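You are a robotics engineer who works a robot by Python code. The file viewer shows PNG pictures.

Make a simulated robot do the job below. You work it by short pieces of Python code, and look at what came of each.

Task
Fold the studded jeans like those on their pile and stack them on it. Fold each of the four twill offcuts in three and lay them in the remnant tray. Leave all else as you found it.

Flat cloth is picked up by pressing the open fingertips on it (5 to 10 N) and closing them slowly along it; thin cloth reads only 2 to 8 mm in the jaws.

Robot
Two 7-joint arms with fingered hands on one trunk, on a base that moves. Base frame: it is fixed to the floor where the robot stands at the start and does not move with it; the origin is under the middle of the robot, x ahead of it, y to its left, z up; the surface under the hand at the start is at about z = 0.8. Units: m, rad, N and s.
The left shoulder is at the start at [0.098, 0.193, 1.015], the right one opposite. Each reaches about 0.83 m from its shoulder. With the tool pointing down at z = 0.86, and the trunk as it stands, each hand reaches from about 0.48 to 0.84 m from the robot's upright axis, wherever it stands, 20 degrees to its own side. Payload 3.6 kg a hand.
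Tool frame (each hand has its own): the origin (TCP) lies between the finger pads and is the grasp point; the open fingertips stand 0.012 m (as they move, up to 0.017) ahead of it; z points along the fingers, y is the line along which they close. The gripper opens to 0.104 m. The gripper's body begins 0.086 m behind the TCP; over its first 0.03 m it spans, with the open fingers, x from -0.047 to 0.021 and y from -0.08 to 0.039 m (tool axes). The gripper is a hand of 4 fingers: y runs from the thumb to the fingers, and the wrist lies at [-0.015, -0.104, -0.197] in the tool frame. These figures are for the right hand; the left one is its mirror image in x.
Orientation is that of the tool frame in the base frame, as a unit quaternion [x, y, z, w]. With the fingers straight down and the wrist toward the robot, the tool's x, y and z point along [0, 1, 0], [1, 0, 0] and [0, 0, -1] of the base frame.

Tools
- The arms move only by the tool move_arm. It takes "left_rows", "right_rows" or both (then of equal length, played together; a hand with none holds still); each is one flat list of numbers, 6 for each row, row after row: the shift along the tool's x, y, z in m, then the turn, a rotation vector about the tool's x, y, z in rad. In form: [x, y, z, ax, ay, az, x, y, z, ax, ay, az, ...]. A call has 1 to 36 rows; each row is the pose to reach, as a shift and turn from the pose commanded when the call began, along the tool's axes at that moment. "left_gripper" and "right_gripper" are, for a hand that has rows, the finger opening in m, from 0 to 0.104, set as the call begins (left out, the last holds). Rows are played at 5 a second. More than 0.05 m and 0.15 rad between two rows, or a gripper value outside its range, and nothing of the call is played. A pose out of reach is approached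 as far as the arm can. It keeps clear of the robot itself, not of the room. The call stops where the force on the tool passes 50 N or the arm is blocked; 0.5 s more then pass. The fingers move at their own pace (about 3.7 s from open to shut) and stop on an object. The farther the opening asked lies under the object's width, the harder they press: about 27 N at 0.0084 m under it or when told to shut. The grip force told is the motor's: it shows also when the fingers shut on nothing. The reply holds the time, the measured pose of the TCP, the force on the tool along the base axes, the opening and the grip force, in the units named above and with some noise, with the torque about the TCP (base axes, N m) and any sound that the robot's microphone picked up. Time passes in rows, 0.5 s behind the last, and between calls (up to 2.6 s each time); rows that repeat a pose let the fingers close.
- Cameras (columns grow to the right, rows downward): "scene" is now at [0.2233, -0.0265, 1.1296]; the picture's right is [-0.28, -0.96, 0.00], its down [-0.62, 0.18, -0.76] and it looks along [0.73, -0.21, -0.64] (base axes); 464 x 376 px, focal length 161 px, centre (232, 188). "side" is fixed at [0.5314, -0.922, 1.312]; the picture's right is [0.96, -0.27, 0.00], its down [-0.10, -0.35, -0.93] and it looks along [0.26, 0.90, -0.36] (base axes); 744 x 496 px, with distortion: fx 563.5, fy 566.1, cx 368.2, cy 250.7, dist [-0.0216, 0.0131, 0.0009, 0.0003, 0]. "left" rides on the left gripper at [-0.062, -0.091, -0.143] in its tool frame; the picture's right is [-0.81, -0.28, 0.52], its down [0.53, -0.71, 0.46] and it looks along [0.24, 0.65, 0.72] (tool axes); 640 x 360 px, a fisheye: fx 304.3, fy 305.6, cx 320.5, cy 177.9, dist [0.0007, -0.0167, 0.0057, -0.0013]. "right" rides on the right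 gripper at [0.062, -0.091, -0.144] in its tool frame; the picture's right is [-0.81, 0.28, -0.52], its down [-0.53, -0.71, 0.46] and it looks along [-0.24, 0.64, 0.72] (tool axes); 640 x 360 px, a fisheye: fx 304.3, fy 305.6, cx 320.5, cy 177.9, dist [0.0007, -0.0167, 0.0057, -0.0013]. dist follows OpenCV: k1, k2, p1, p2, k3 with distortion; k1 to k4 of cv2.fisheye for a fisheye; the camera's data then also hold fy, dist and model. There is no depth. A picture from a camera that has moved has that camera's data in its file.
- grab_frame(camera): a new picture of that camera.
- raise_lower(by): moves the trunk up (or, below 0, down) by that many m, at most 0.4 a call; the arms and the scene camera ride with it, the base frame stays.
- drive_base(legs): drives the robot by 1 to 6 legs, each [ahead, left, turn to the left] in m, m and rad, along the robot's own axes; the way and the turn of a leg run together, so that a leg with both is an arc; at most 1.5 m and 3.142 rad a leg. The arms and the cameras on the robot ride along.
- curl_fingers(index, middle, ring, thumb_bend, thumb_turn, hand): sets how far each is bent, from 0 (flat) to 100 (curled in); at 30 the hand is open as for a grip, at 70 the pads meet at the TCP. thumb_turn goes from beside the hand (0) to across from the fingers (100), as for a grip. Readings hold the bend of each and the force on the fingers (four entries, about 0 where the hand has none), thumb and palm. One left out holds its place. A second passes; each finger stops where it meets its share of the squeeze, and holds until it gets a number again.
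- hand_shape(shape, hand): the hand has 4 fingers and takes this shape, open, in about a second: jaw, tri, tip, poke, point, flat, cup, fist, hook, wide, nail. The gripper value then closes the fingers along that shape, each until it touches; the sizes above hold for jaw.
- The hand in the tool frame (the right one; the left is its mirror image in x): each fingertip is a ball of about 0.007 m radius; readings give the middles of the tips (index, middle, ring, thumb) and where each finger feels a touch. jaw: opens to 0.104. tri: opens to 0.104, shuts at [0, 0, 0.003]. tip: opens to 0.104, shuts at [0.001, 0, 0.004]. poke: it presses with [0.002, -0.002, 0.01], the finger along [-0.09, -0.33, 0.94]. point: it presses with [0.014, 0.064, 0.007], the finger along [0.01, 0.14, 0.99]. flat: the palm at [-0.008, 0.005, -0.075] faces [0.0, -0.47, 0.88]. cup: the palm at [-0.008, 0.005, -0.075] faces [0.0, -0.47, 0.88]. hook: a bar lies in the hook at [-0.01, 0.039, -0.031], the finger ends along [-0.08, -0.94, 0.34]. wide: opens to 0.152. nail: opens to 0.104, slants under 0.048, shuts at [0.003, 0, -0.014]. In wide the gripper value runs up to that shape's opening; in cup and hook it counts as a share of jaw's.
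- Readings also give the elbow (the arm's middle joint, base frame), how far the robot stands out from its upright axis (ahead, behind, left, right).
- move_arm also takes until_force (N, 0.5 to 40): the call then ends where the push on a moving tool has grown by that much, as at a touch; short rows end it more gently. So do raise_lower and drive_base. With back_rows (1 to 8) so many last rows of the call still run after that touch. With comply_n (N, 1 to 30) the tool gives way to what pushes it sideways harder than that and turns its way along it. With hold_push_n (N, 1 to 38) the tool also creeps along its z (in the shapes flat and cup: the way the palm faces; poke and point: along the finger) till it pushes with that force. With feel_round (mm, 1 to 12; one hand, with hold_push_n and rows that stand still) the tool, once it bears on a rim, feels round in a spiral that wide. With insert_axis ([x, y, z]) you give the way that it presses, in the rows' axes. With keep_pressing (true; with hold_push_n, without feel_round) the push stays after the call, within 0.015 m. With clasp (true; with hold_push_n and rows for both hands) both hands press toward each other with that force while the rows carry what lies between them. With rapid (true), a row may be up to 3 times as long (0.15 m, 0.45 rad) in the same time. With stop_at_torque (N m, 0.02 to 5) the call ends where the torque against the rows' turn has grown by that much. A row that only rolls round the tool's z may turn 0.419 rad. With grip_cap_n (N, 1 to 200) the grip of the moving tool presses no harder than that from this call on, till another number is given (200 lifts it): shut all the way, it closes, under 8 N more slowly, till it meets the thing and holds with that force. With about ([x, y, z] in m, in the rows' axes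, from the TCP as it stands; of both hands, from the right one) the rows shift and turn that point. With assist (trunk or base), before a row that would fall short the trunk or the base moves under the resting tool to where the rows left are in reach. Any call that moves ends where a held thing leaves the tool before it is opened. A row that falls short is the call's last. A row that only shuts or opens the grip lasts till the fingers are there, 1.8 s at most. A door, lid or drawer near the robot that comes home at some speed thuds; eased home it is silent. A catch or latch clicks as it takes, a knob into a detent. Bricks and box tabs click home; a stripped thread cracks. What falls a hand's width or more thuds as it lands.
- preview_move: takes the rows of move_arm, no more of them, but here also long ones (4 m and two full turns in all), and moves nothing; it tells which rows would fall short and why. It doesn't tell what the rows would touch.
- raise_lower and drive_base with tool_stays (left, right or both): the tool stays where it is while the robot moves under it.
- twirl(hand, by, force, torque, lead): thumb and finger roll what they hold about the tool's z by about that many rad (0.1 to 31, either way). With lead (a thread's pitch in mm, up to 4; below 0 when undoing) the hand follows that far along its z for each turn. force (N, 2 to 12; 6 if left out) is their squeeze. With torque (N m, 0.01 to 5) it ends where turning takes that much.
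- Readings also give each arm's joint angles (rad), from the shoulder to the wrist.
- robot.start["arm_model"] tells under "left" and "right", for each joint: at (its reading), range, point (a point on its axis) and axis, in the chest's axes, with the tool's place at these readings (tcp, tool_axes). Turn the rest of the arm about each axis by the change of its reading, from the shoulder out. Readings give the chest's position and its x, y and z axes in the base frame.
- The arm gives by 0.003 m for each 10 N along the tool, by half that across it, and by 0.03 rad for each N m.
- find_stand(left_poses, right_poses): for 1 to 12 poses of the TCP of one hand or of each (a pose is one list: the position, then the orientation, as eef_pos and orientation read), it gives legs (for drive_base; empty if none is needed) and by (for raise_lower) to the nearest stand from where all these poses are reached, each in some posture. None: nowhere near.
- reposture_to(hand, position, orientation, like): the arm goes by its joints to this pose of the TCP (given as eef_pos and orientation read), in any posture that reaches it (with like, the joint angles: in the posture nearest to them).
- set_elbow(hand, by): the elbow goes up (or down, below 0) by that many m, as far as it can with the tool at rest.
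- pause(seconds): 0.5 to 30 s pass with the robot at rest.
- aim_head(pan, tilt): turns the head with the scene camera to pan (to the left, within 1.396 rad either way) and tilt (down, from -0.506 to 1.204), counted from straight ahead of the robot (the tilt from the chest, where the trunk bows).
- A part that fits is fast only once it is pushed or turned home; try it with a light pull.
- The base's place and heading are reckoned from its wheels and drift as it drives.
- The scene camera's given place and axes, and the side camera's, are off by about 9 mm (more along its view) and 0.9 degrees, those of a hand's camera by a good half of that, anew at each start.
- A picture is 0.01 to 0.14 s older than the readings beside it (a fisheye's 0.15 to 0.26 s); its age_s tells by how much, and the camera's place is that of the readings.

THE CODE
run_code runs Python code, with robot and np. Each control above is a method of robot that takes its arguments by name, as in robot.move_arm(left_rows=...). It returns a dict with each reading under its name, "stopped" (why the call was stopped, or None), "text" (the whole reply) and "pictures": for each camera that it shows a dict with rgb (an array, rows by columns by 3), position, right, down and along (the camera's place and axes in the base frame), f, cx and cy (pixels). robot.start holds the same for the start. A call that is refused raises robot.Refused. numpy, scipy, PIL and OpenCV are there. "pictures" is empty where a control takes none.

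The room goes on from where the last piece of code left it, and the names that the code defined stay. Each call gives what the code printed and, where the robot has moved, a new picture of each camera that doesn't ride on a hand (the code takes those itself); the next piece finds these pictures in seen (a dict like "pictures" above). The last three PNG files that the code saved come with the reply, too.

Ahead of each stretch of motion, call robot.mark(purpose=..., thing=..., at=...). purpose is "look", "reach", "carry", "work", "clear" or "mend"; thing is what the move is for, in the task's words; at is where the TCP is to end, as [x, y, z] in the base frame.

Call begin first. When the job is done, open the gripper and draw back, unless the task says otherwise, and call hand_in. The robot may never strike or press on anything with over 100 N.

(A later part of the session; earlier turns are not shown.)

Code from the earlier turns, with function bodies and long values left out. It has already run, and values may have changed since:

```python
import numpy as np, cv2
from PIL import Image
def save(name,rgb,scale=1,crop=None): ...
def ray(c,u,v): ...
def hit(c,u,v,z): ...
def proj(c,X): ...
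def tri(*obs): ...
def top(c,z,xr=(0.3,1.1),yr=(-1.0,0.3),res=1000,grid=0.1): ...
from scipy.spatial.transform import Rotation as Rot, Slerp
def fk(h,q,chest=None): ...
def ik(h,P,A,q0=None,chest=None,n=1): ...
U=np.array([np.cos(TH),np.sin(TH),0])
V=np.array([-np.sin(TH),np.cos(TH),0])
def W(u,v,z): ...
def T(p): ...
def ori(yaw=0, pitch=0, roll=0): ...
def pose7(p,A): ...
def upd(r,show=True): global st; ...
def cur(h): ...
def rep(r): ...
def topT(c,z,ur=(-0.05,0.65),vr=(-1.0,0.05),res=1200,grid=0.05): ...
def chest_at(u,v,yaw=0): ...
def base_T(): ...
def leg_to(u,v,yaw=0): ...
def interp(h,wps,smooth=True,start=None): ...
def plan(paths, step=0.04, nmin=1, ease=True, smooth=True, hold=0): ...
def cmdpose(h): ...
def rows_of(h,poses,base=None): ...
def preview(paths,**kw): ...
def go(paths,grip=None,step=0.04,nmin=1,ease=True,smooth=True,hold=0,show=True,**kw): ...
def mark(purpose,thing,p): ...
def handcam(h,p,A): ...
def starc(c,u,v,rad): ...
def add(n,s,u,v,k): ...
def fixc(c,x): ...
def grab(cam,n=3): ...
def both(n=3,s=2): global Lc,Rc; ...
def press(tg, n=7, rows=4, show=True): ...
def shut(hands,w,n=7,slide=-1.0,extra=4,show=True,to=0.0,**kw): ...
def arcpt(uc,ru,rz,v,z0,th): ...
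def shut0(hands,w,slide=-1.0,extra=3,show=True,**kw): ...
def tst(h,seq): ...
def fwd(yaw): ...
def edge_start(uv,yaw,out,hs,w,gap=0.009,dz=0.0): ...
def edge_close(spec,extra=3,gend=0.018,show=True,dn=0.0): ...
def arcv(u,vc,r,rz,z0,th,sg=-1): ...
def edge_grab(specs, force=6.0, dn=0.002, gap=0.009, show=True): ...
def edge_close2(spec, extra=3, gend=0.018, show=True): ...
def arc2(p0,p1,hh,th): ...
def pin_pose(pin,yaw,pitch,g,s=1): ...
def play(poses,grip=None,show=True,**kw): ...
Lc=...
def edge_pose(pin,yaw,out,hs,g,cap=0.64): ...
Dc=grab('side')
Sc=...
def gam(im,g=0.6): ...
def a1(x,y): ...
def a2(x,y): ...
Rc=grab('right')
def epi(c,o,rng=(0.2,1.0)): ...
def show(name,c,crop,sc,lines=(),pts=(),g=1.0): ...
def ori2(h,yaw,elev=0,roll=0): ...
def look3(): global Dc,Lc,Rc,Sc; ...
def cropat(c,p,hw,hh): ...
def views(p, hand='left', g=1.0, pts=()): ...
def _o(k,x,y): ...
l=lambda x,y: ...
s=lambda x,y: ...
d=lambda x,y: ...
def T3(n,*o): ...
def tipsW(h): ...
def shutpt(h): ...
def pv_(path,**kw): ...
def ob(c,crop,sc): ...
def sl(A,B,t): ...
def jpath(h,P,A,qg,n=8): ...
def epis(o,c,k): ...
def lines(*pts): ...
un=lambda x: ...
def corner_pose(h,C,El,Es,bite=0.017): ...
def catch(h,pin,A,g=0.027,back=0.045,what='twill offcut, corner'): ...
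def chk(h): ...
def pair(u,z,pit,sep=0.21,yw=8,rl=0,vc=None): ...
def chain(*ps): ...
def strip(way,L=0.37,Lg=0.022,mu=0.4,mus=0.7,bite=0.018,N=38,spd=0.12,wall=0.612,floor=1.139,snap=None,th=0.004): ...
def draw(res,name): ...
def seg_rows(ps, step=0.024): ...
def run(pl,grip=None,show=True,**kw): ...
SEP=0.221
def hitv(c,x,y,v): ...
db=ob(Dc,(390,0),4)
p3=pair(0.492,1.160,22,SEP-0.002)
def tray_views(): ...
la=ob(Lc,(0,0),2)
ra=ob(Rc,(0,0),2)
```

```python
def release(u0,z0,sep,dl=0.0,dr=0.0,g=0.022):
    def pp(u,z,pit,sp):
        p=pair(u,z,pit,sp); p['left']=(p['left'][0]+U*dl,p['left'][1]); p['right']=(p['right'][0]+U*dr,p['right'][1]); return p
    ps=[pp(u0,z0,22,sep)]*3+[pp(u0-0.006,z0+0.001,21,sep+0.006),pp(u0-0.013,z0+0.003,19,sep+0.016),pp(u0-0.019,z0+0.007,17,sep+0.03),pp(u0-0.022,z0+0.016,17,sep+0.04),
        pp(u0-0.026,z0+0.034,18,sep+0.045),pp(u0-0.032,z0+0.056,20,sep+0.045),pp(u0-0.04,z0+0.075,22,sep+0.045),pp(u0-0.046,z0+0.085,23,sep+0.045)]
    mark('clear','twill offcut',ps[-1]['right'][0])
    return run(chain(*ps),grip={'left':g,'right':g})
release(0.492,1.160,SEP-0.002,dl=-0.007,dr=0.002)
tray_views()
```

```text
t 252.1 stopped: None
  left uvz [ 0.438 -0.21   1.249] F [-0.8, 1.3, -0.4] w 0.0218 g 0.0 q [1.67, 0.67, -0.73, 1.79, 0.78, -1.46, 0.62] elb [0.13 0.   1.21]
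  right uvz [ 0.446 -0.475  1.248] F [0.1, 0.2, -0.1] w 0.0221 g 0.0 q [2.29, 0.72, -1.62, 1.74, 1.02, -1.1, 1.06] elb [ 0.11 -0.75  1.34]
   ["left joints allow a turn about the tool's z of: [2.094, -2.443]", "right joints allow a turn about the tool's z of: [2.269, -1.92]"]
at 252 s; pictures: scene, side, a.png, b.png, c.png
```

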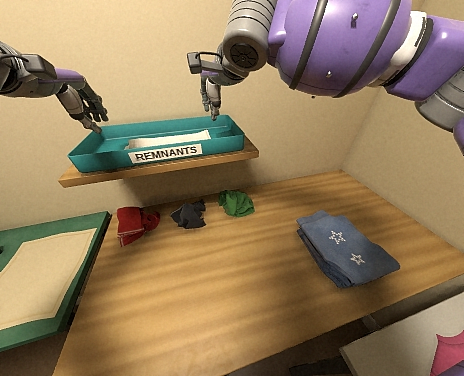

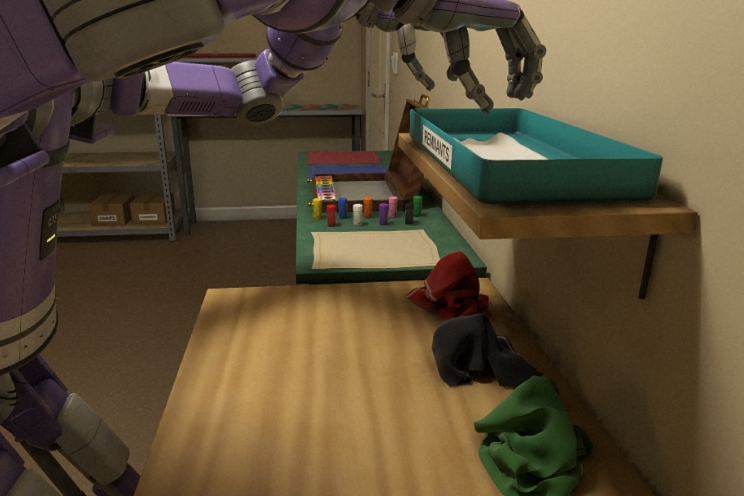

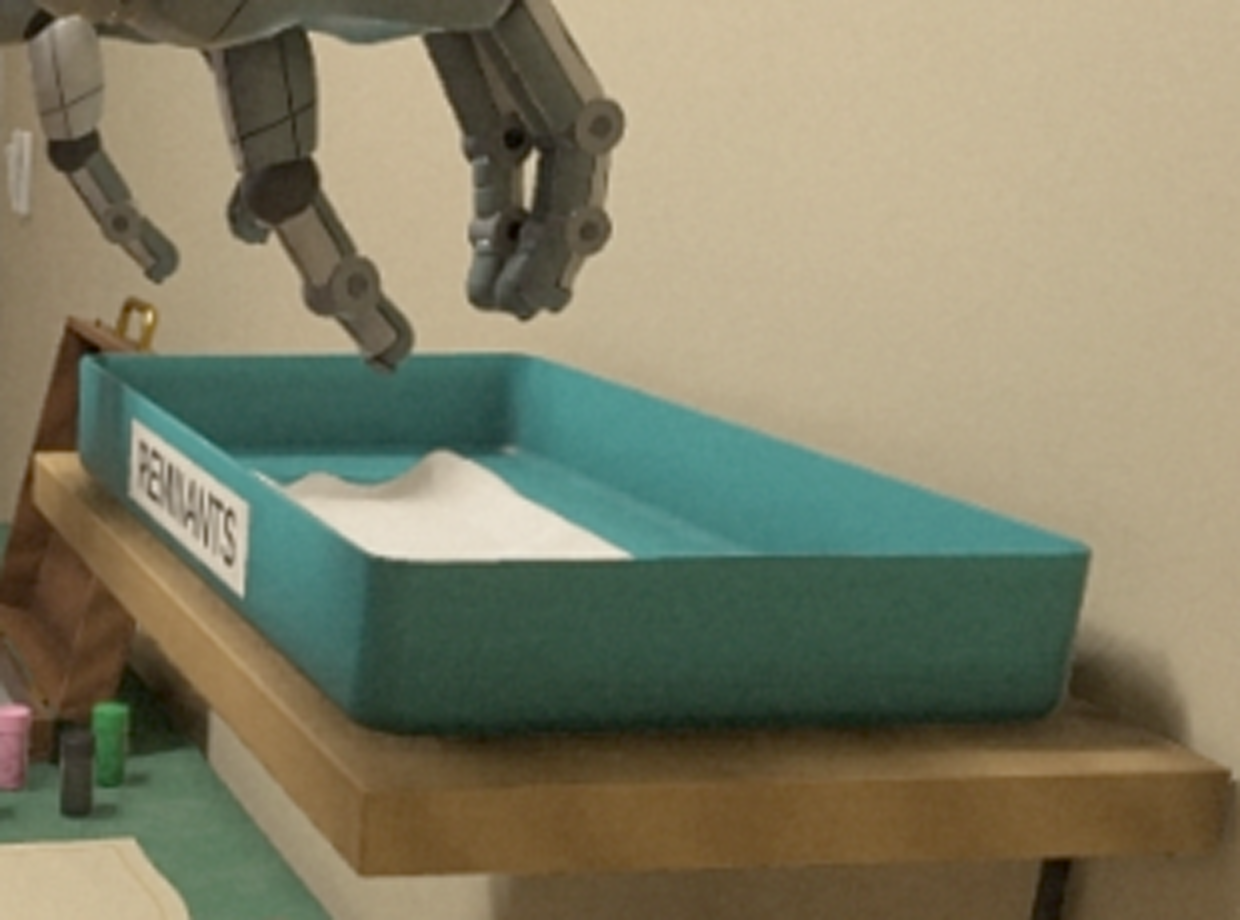

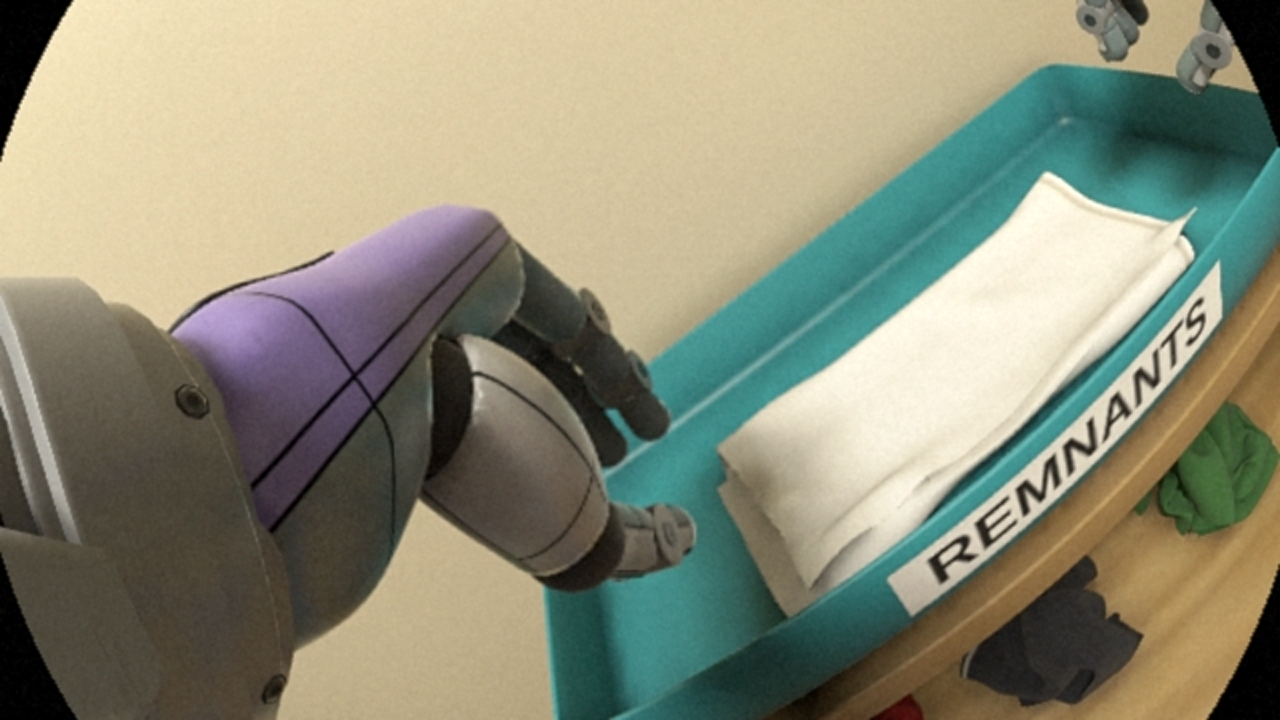

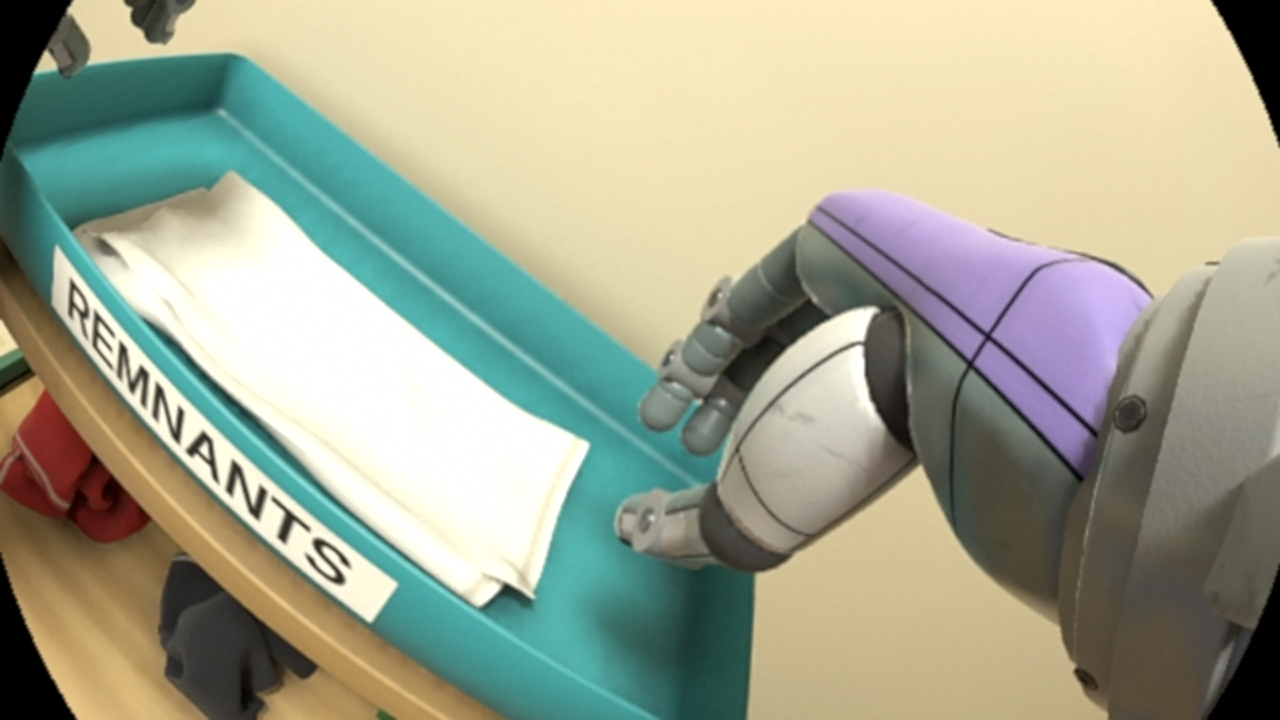

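```python
look3()
a=topT(Lc,1.15,(0.40,0.63),(-0.57,-0.11),2200,0.05); b=topT(Rc,1.15,(0.40,0.63),(-0.57,-0.11),2200,0.05)
Image.fromarray(gam(np.vstack([a,b]),1.3)).save('a.png')
show('b.png',Dc,(390,235,620,496),5,g=0.55)
Sc=grab('scene',6); show('c.png',Sc,(105,180,265,255),9,g=0.65)
```

```text
at 252 s; pictures: a.png, b.png, c.png
```

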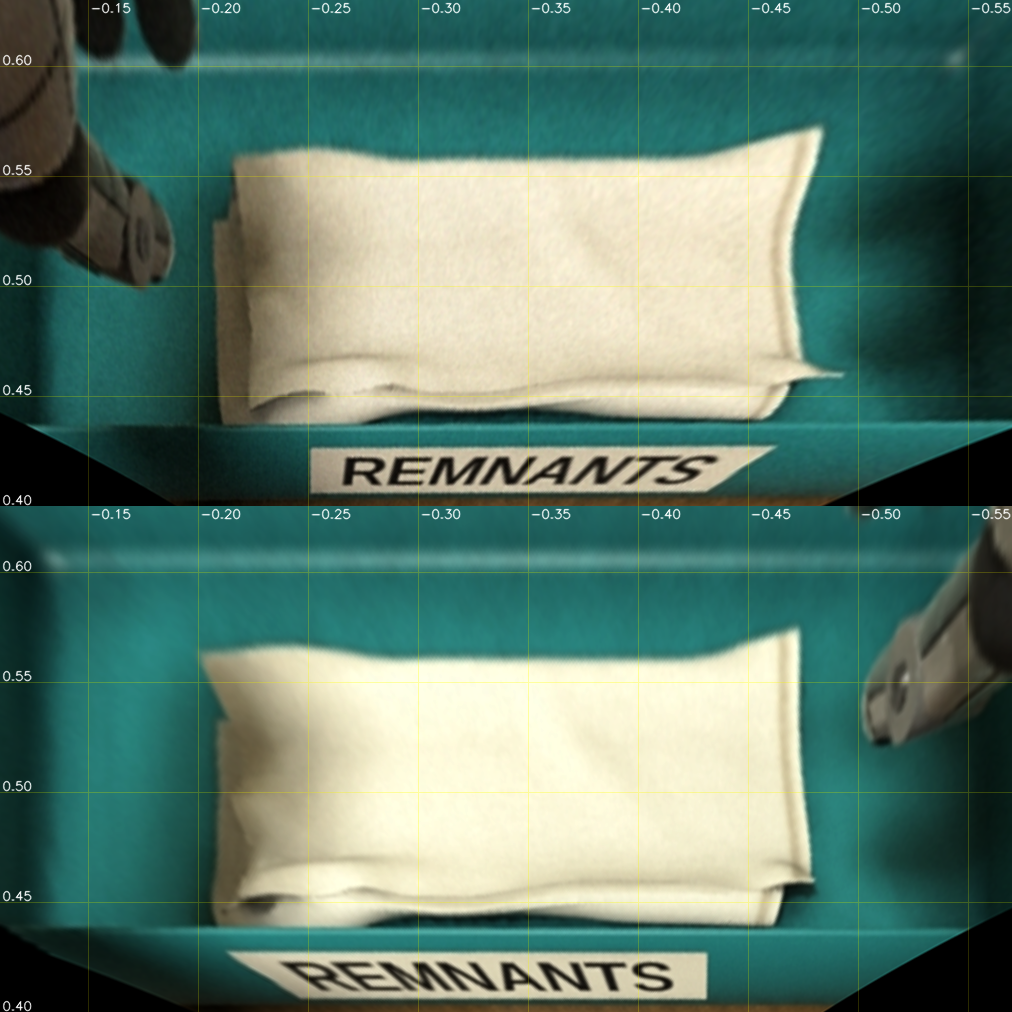

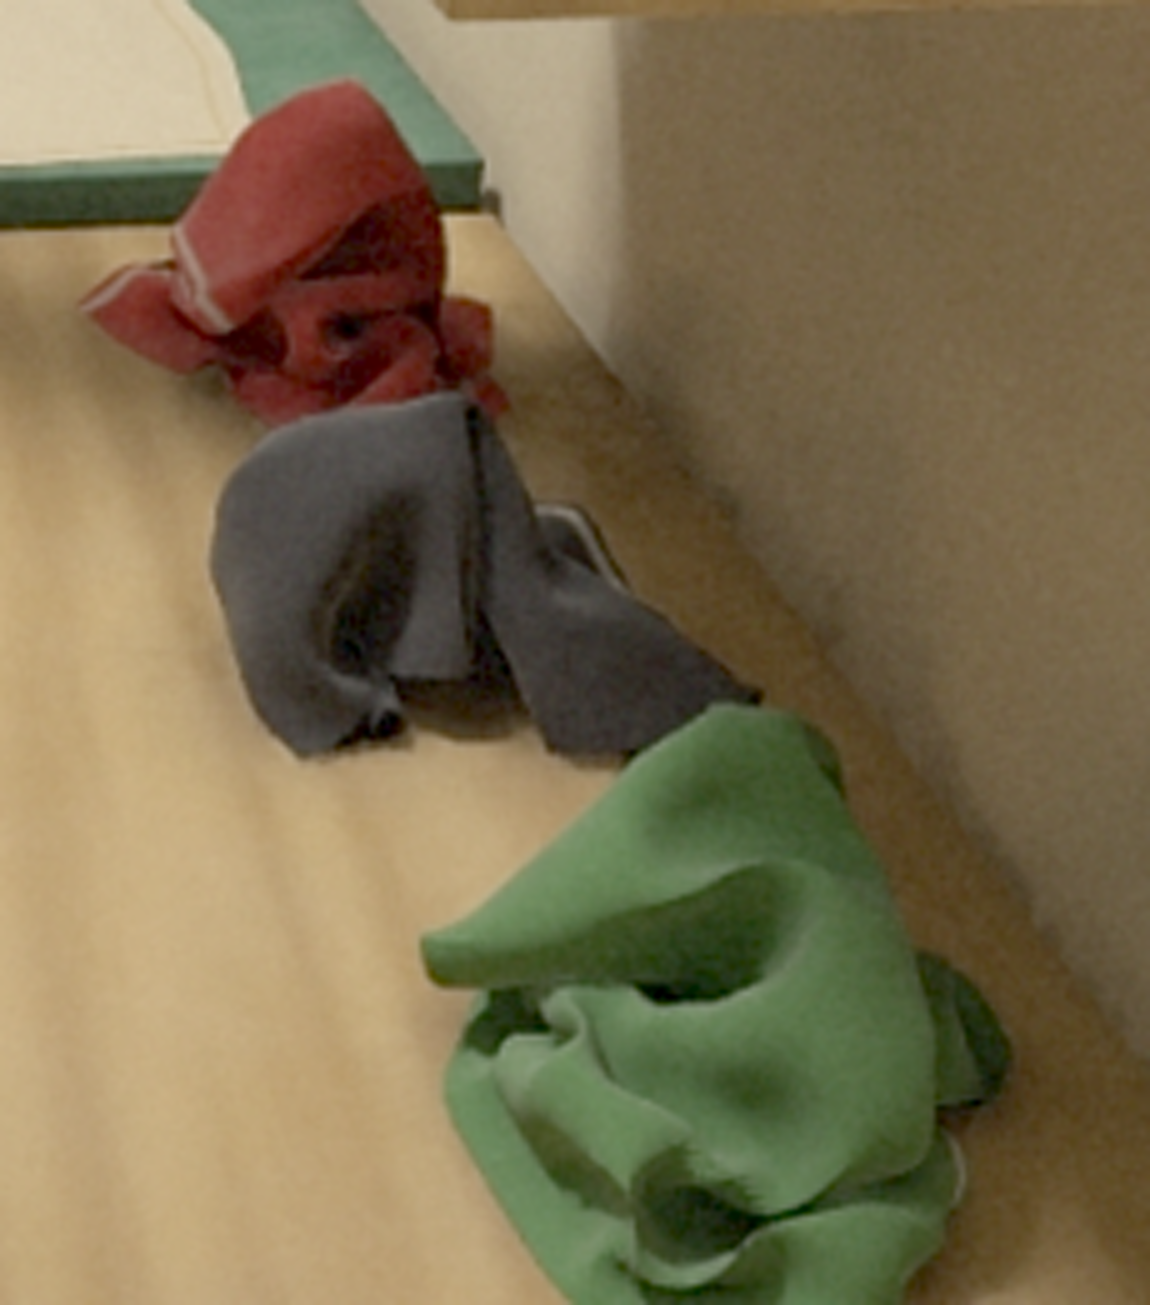

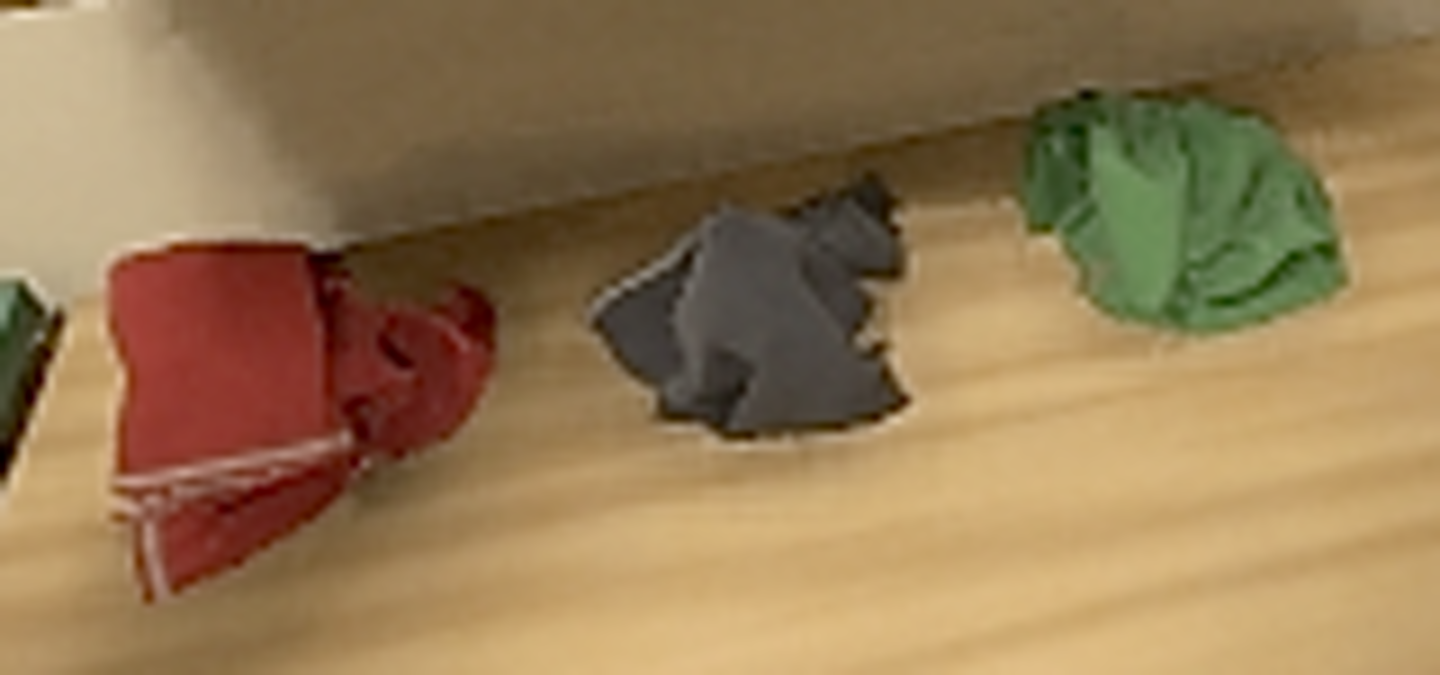

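```python
db=ob(Dc,(390,235),5); sc_=ob(Sc,(105,180),9)
R1=T3('red corner',db(80,307),sc_(150,602)); T3('stripe pt',db(128,268),sc_(140,520)); T3('short pt',db(185,373),sc_(290,520)); T3('top stripe right',db(222,330),sc_(350,438)); T3('top stripe left',db(175,232),sc_(112,485))
T3('black near right',db(302,756),sc_(908,400)); T3('black far right',db(762,697),sc_(872,175)); T3('black top',db(465,395),sc_(730,208)); 
T3('green tip',db(425,960),sc_(1160,315)); T3('green top',db(740,705),sc_(1100,125))
```

```text
red corner [ 0.422 -0.077  0.795] [0.0003, 0.0003]
stripe pt [ 0.445 -0.078  0.816] [0.0046, 0.0046]
short pt [ 0.457 -0.123  0.785] [0.0001, 0.0001]
top stripe right [ 0.463 -0.161  0.824] [0.0008, 0.0008]
top stripe left [ 0.465 -0.064  0.822] [0.0017, 0.0017]
black near right [ 0.434 -0.405  0.798] [0.0011, 0.0011]
black far right [ 0.581 -0.409  0.81 ] [0.0008, 0.0008]
black top [ 0.499 -0.342  0.886] [0.0005, 0.0005]
green tip [ 0.434 -0.531  0.819] [0.0006, 0.0006]
green top [ 0.515 -0.521  0.882] [0.0046, 0.0046]
at 252 s; pictures: none, as the robot has not moved
```

```python
def quat(A): return Rot.from_matrix(A).as_quat().tolist()
PRw=W(0.28,-0.52,1.10); ARw=ori2('right',82,-18,10)
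jp,q1,e=jpath('right',PRw,ARw,[0.53,0.57,-0.15,2.36,0.91,-0.94,1.14])
print(q1.round(2),e)
for p,a in jp: print(T(p).round(3))
path={'left':[(W(0.35,-0.17,1.22),ori(-8,25)),(W(0.32,-0.11,1.05),ori(-5,25)),(W(0.375,-0.075,0.885),ori(0,25))]}
print(pv_(path,step=0.04))
```

```text
[ 0.35  0.57  0.19  2.17  1.44 -0.92  0.64] 1.120111100504635e-05
[ 0.415 -0.416  1.205]
[ 0.382 -0.375  1.181]
[ 0.353 -0.356  1.169]
[ 0.332 -0.357  1.163]
[ 0.319 -0.377  1.156]
[ 0.31  -0.413  1.144]
[ 0.299 -0.463  1.125]
[ 0.28 -0.52  1.1 ]
(13, 'every row is in reach')
at 252 s; pictures: scene, side
```

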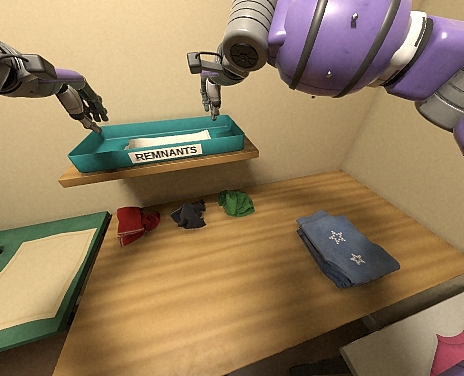

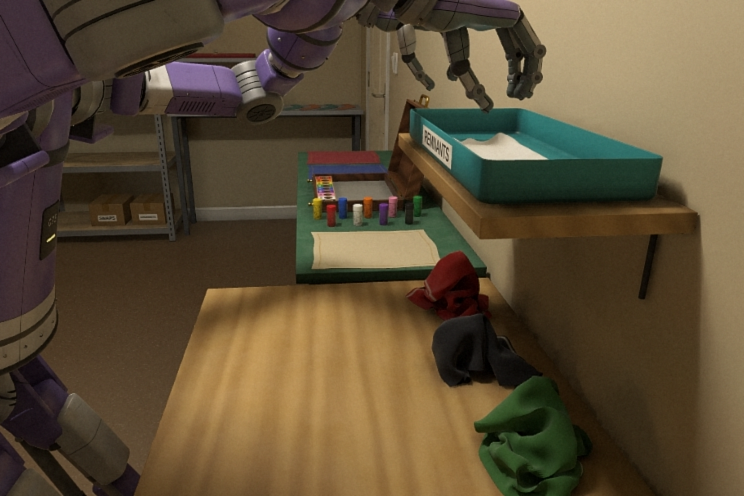

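```python
path={'left':[(W(0.345,-0.17,1.22),ori(-8,25)),(W(0.32,-0.11,1.05),ori(-5,25)),(W(0.375,-0.075,0.885),ori(0,25))],
      'right':[(W(0.36,-0.49,1.245),ori(14,25,3)),(W(0.32,-0.51,1.20),ori(25,28,8)),(W(0.30,-0.53,1.15),ori(35,30,12))]}
n,t=pv_(path,step=0.04); print(t)
if 'every row' in t:
    mark('reach','red twill offcut, corner',W(0.435,-0.085,0.812))
    go(path,grip={'left':0.03},step=0.04,hold=1)
    look3(); views(W(0.44,-0.09,0.82),g=0.8)
```

```text
every row is in reach
t 255.1 stopped: None
  left uvz [ 0.375 -0.074  0.885] F [-0.8, 1.0, -0.8] w 0.0282 g 0.1 q [0.67, 1.02, -0.73, 1.82, 0.02, -0.64, 1.15] elb [-0.05  0.08  1.08]
  right uvz [ 0.301 -0.53   1.15 ] F [0.2, -0.4, -0.3] w 0.0221 g 0.0 q [2.06, 1.4, -1.68, 2.18, 1.61, -0.39, 0.19] elb [-0.04 -0.87  1.26]
   ["left joints allow a turn about the tool's z of: [0.524, -4.014]", "right joints allow a turn about the tool's z of: [0.0, 0.0]"]
  err left [-0.0004  0.0008  0.0002] 0.005
  err right [ 0.0012 -0.0004 -0.0001] 0.009
at 255 s; pictures: scene, side, a.png, b.png, c.png
```

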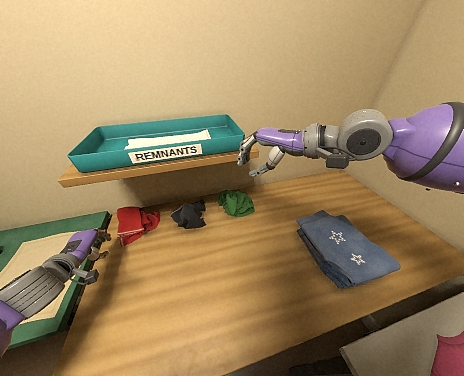

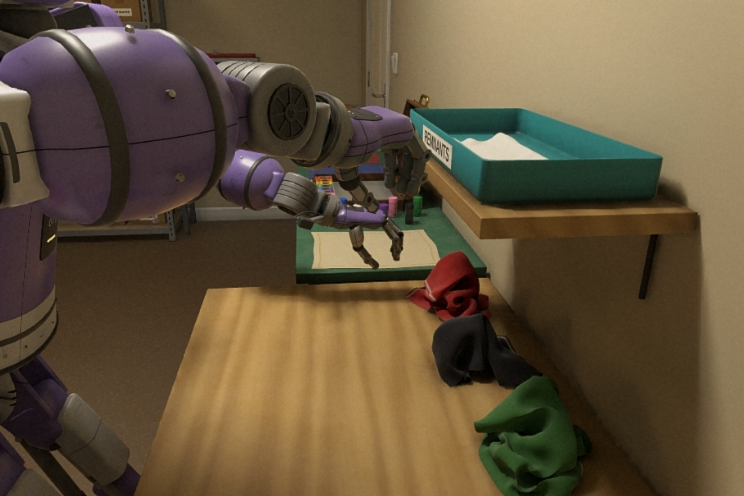

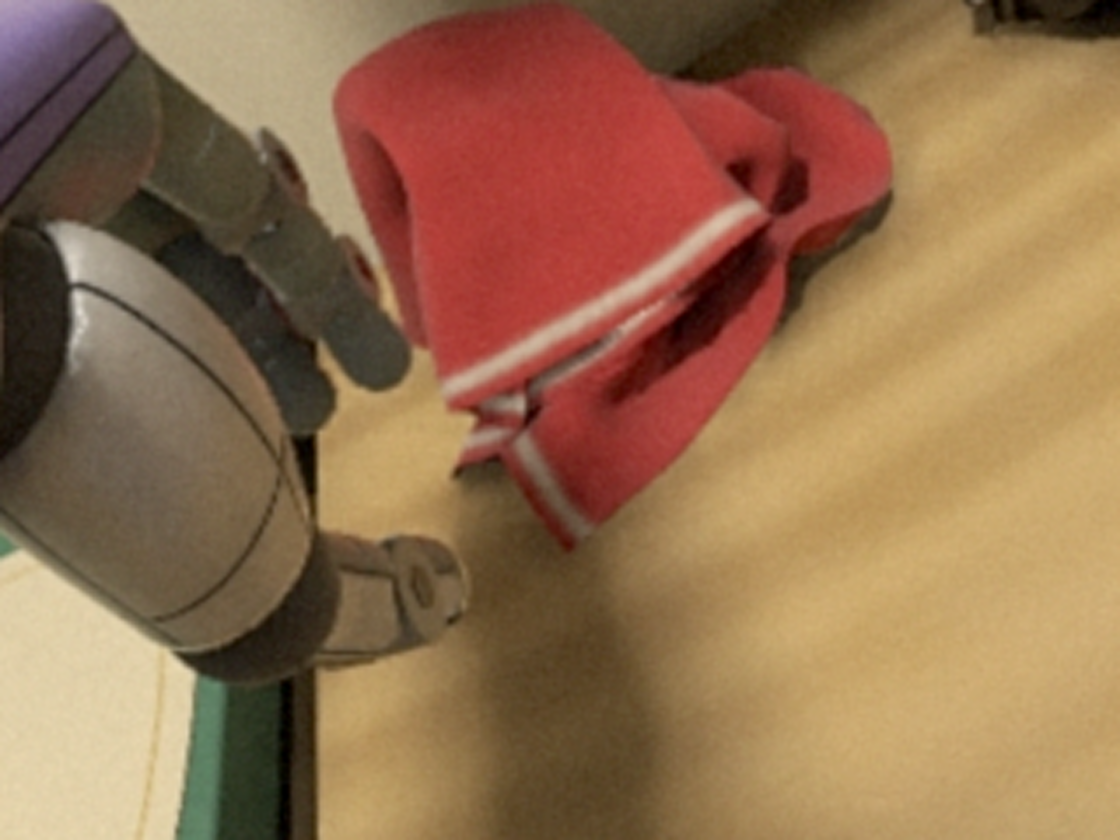

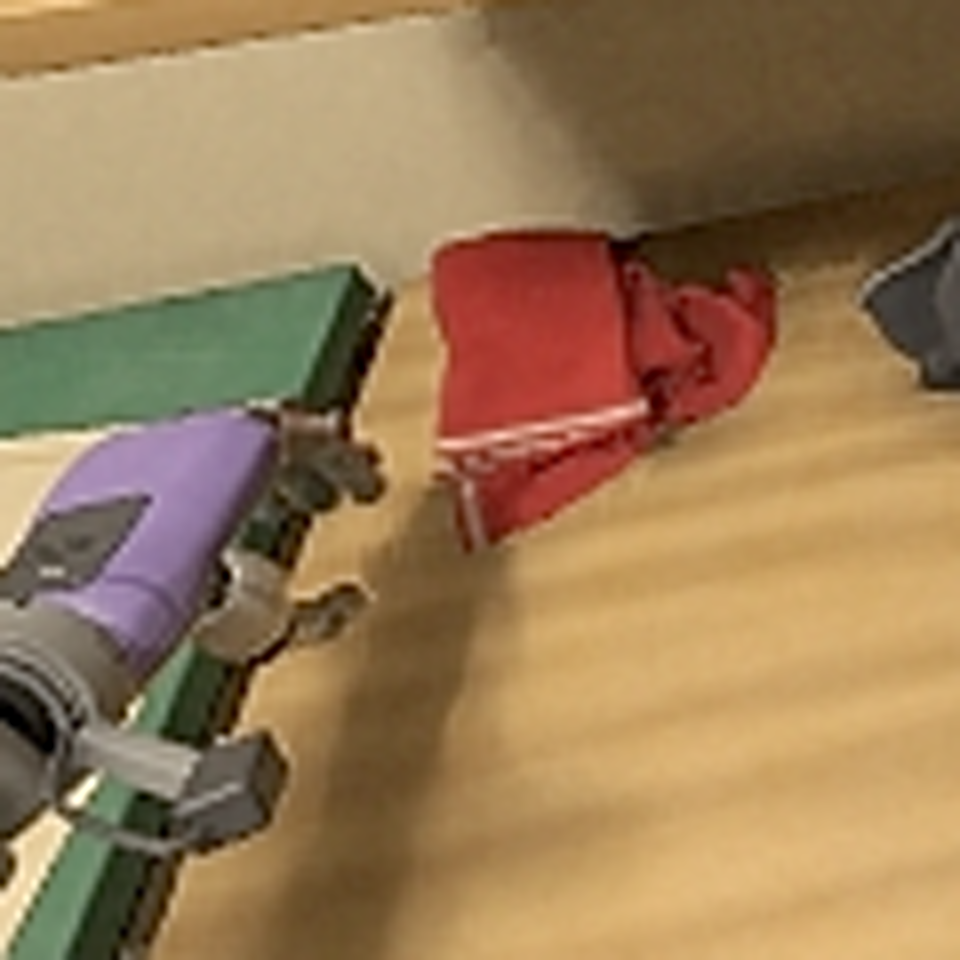

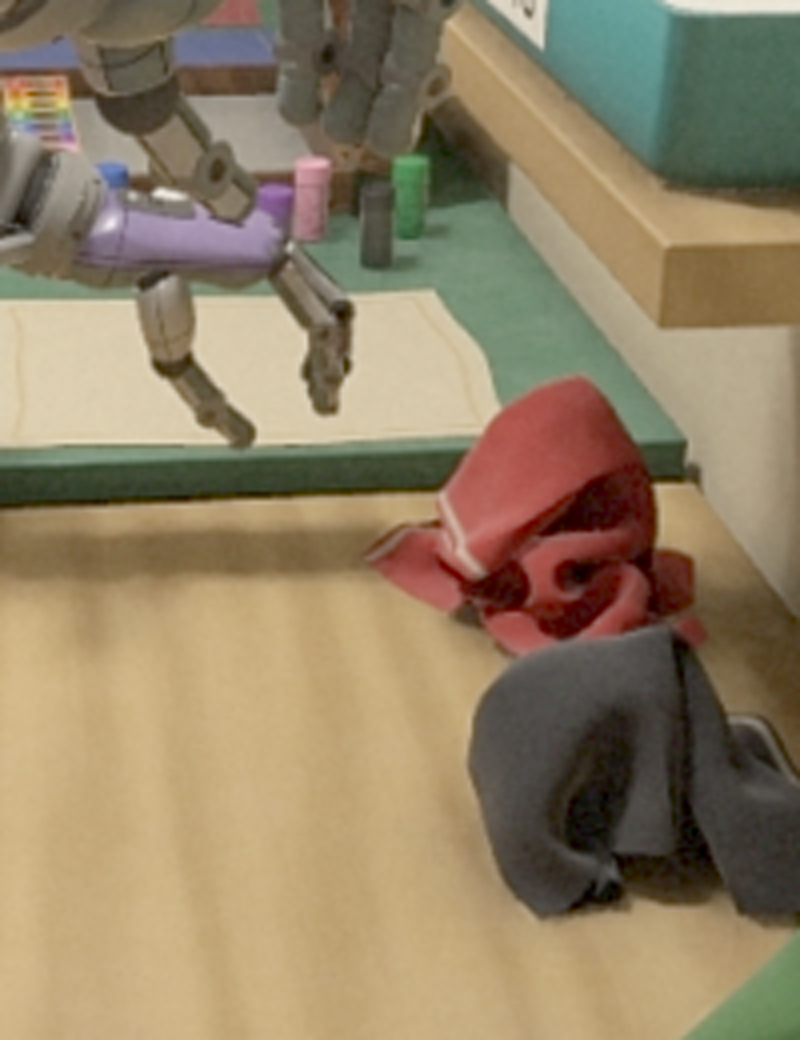

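```python
RA_=T3('A',l(572,550),s(470,552),d(365,558)); T3('A l/d',l(572,550),d(365,558)); T3('A l/s',l(572,550),s(470,552))
T3('A stripe pt',l(503,448),d(405,525))
RB_=T3('B',l(772,213),s(650,412),d(478,580)); T3('B fold',l(445,400),s(440,445),d(440,495)); T3('B short',l(652,75),d(560,495))
lines((572,550),(503,448),(700,425),(772,213),(652,75))
```

```text
A [ 0.423 -0.076  0.795] [0.0016, 0.0009, 0.0007]
A l/d [ 0.423 -0.076  0.795] [0.0011, 0.0011]
A l/s [ 0.421 -0.077  0.797] [0.0012, 0.0012]
A stripe pt [ 0.446 -0.073  0.814] [0.0037, 0.0037]
B [ 0.462 -0.162  0.822] [0.0021, 0.0016, 0.0009]
B fold [ 0.465 -0.065  0.825] [0.0029, 0.0019, 0.0023]
B short [ 0.502 -0.155  0.859] [0.0021, 0.0021]
at 255 s; pictures: b.png, c.png
```

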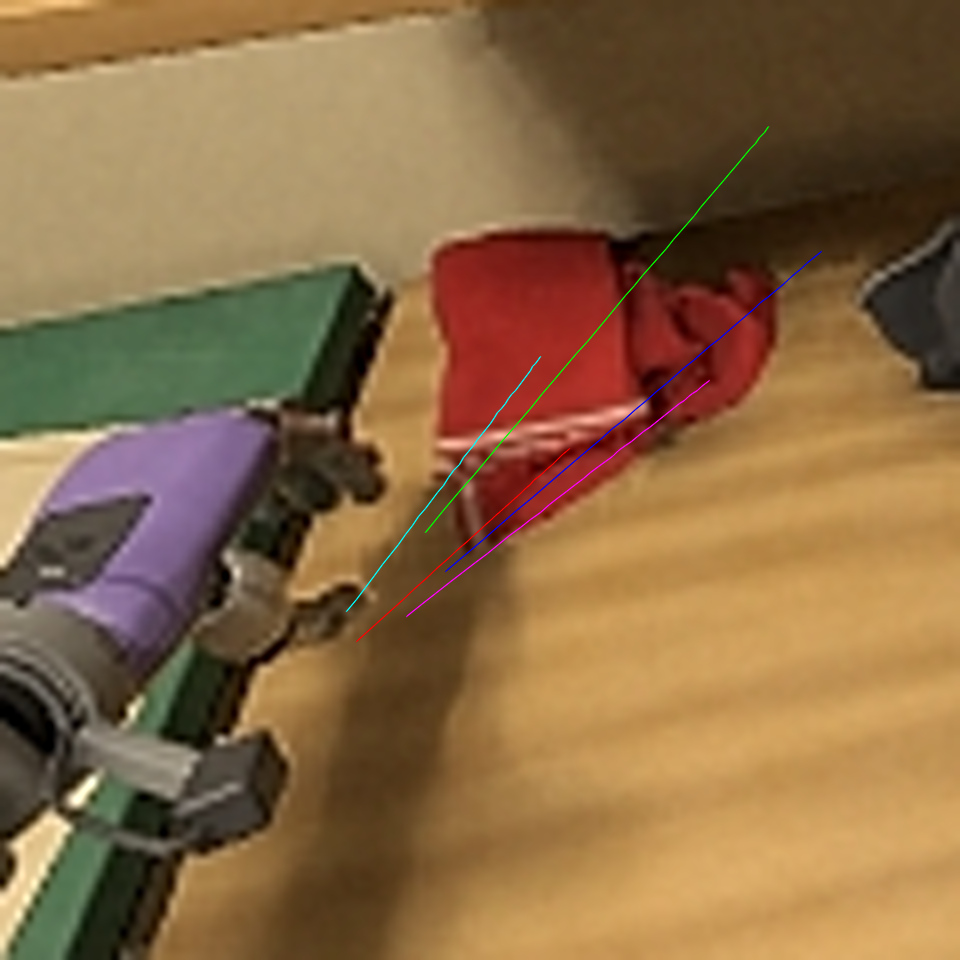

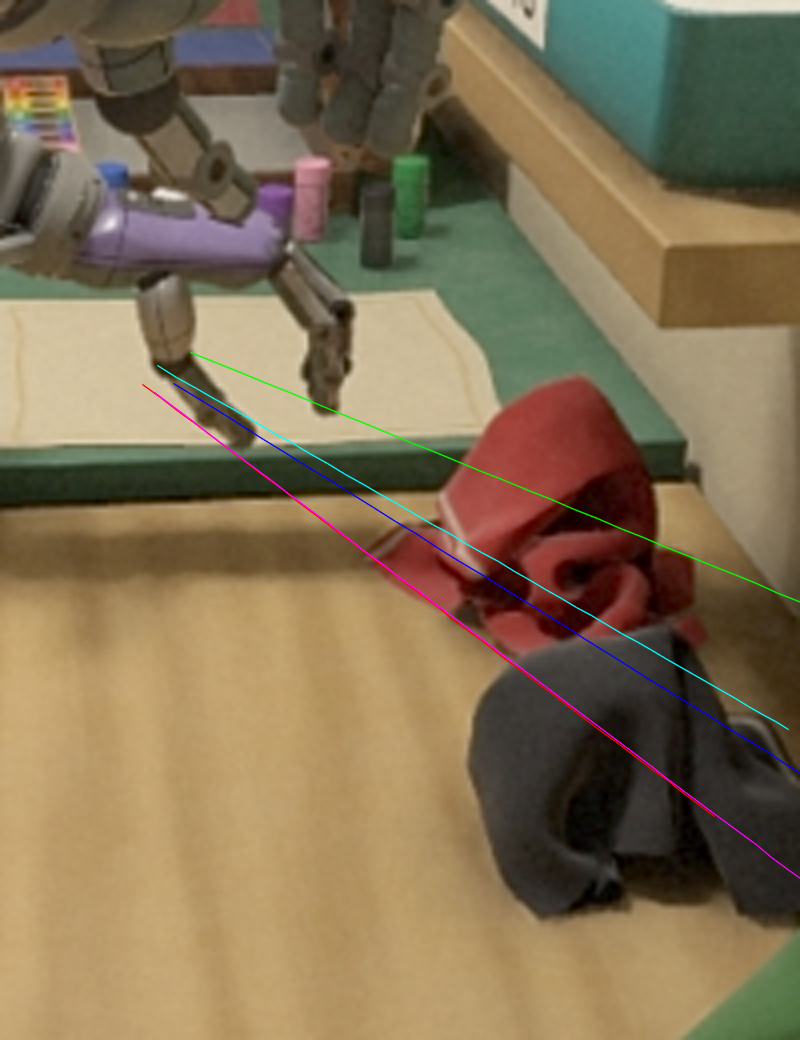

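```python
Lc=grab('left',8); Dc=grab('side',8); Rc=grab('right',4)
cr=cropat(Lc,RB_,55,45); show('a.png',Lc,cr,10,g=0.6); la=ob(Lc,cr,10)
cr=cropat(Dc,RB_,45,40); show('b.png',Dc,cr,12,g=0.5); db=ob(Dc,cr,12)
save('c.png',gam(Rc['rgb'],0.7),2)
```

```text
at 255 s; pictures: a.png, b.png, c.png
```

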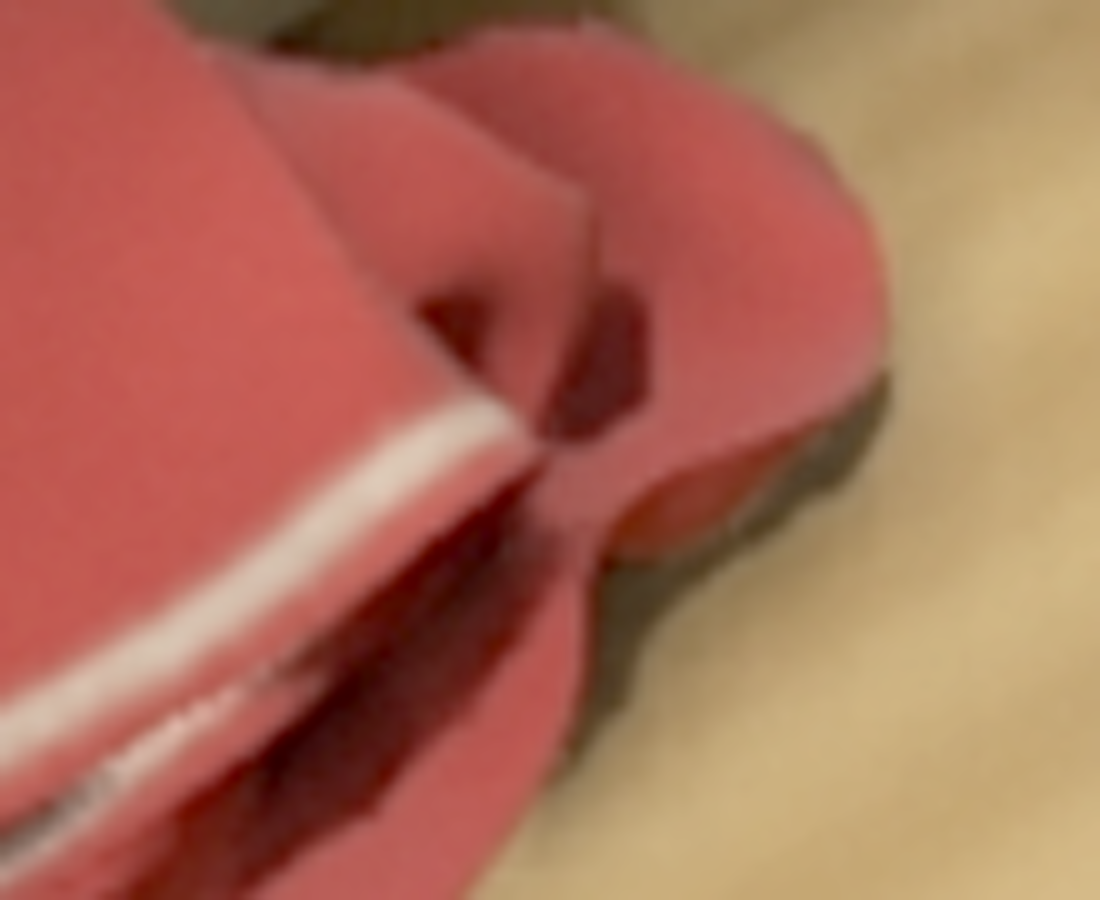

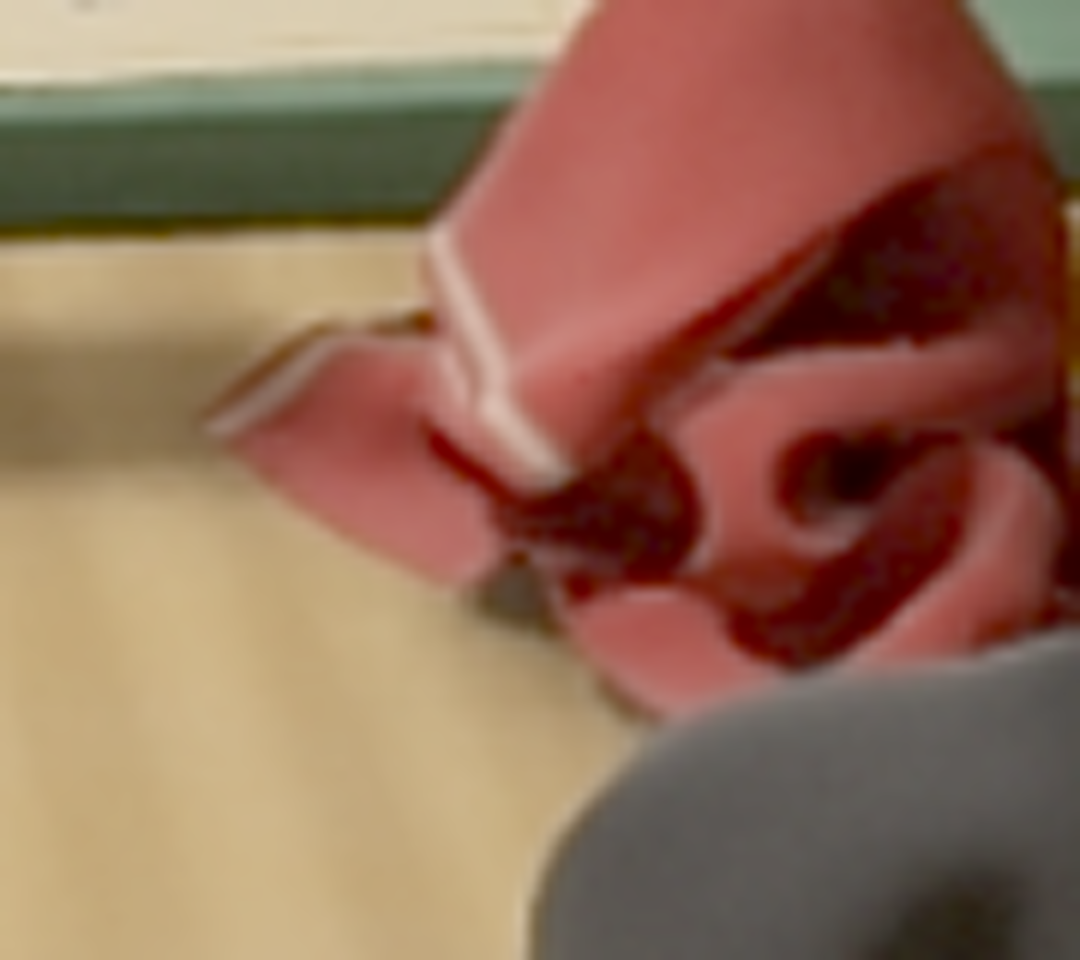

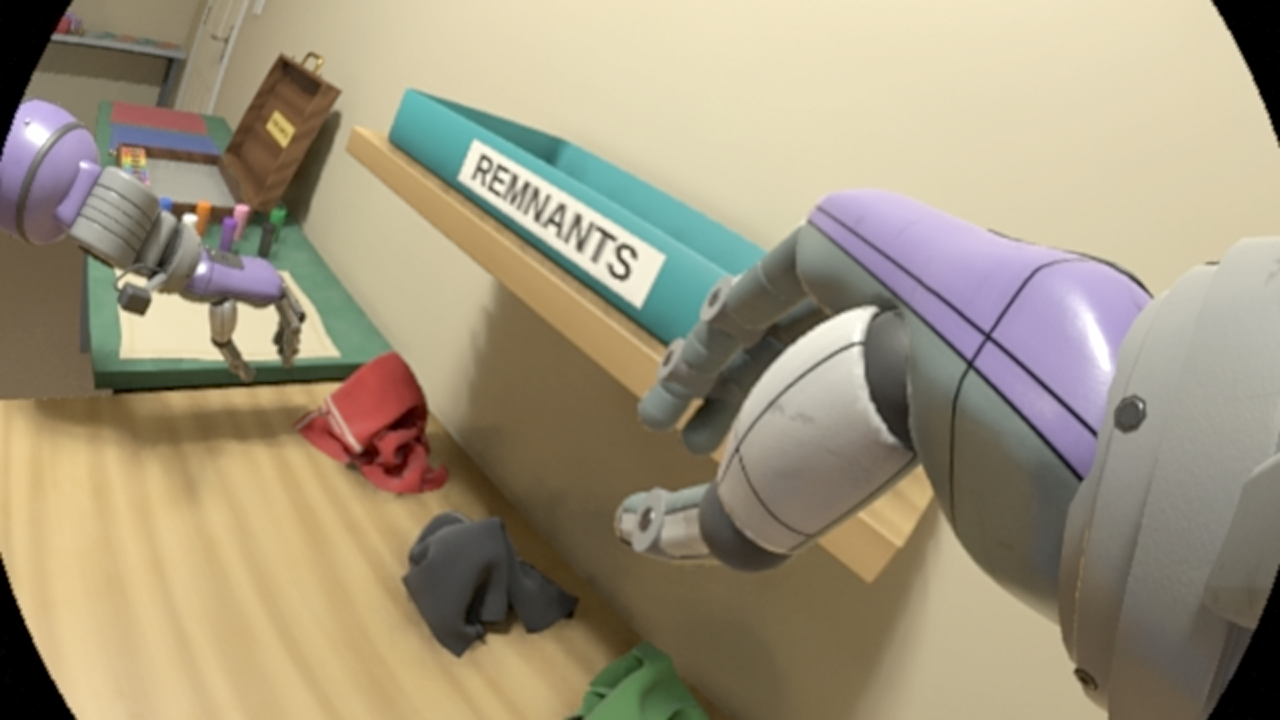

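```python
T3('B',la(545,450),db(545,492)); 
show('b.png',Dc,cr,12,g=0.5,lines=[epi(Dc,la(*p),(0.1,0.5)) for p in [(545,450),(440,530),(330,615),(300,665),(545,520)]])
def thumb_pose(pt,A,g): return (pt-A@np.array([0,-(g/2+0.008),0.003]),A)
G=0.05; AB=ori(30,50)
t0=W(0.437,-0.160,0.826)
path={'left':[thumb_pose(W(0.405,-0.15,0.845),ori(22,43),G),thumb_pose(t0,AB,G)]}
print(pv_(path,step=0.025))
P,A=path['left'][-1]; q,e=ik('left',P,A); print(q.round(2),e,[T(x).round(3) for x in fk('left',q)[2][3:]])
```

```text
B [ 0.463 -0.162  0.822] [0.0012, 0.0012]
(10, 'every row is in reach')
[ 0.86  0.37 -0.97  1.24 -0.97 -1.2   1.82] 1.8253788536489e-05 [array([ 0.033, -0.089,  0.995]), array([ 0.109, -0.127,  0.949]), array([ 0.257, -0.247,  0.9  ]), array([ 0.304, -0.219,  0.897])]
at 255 s; pictures: scene, side, b.png
```

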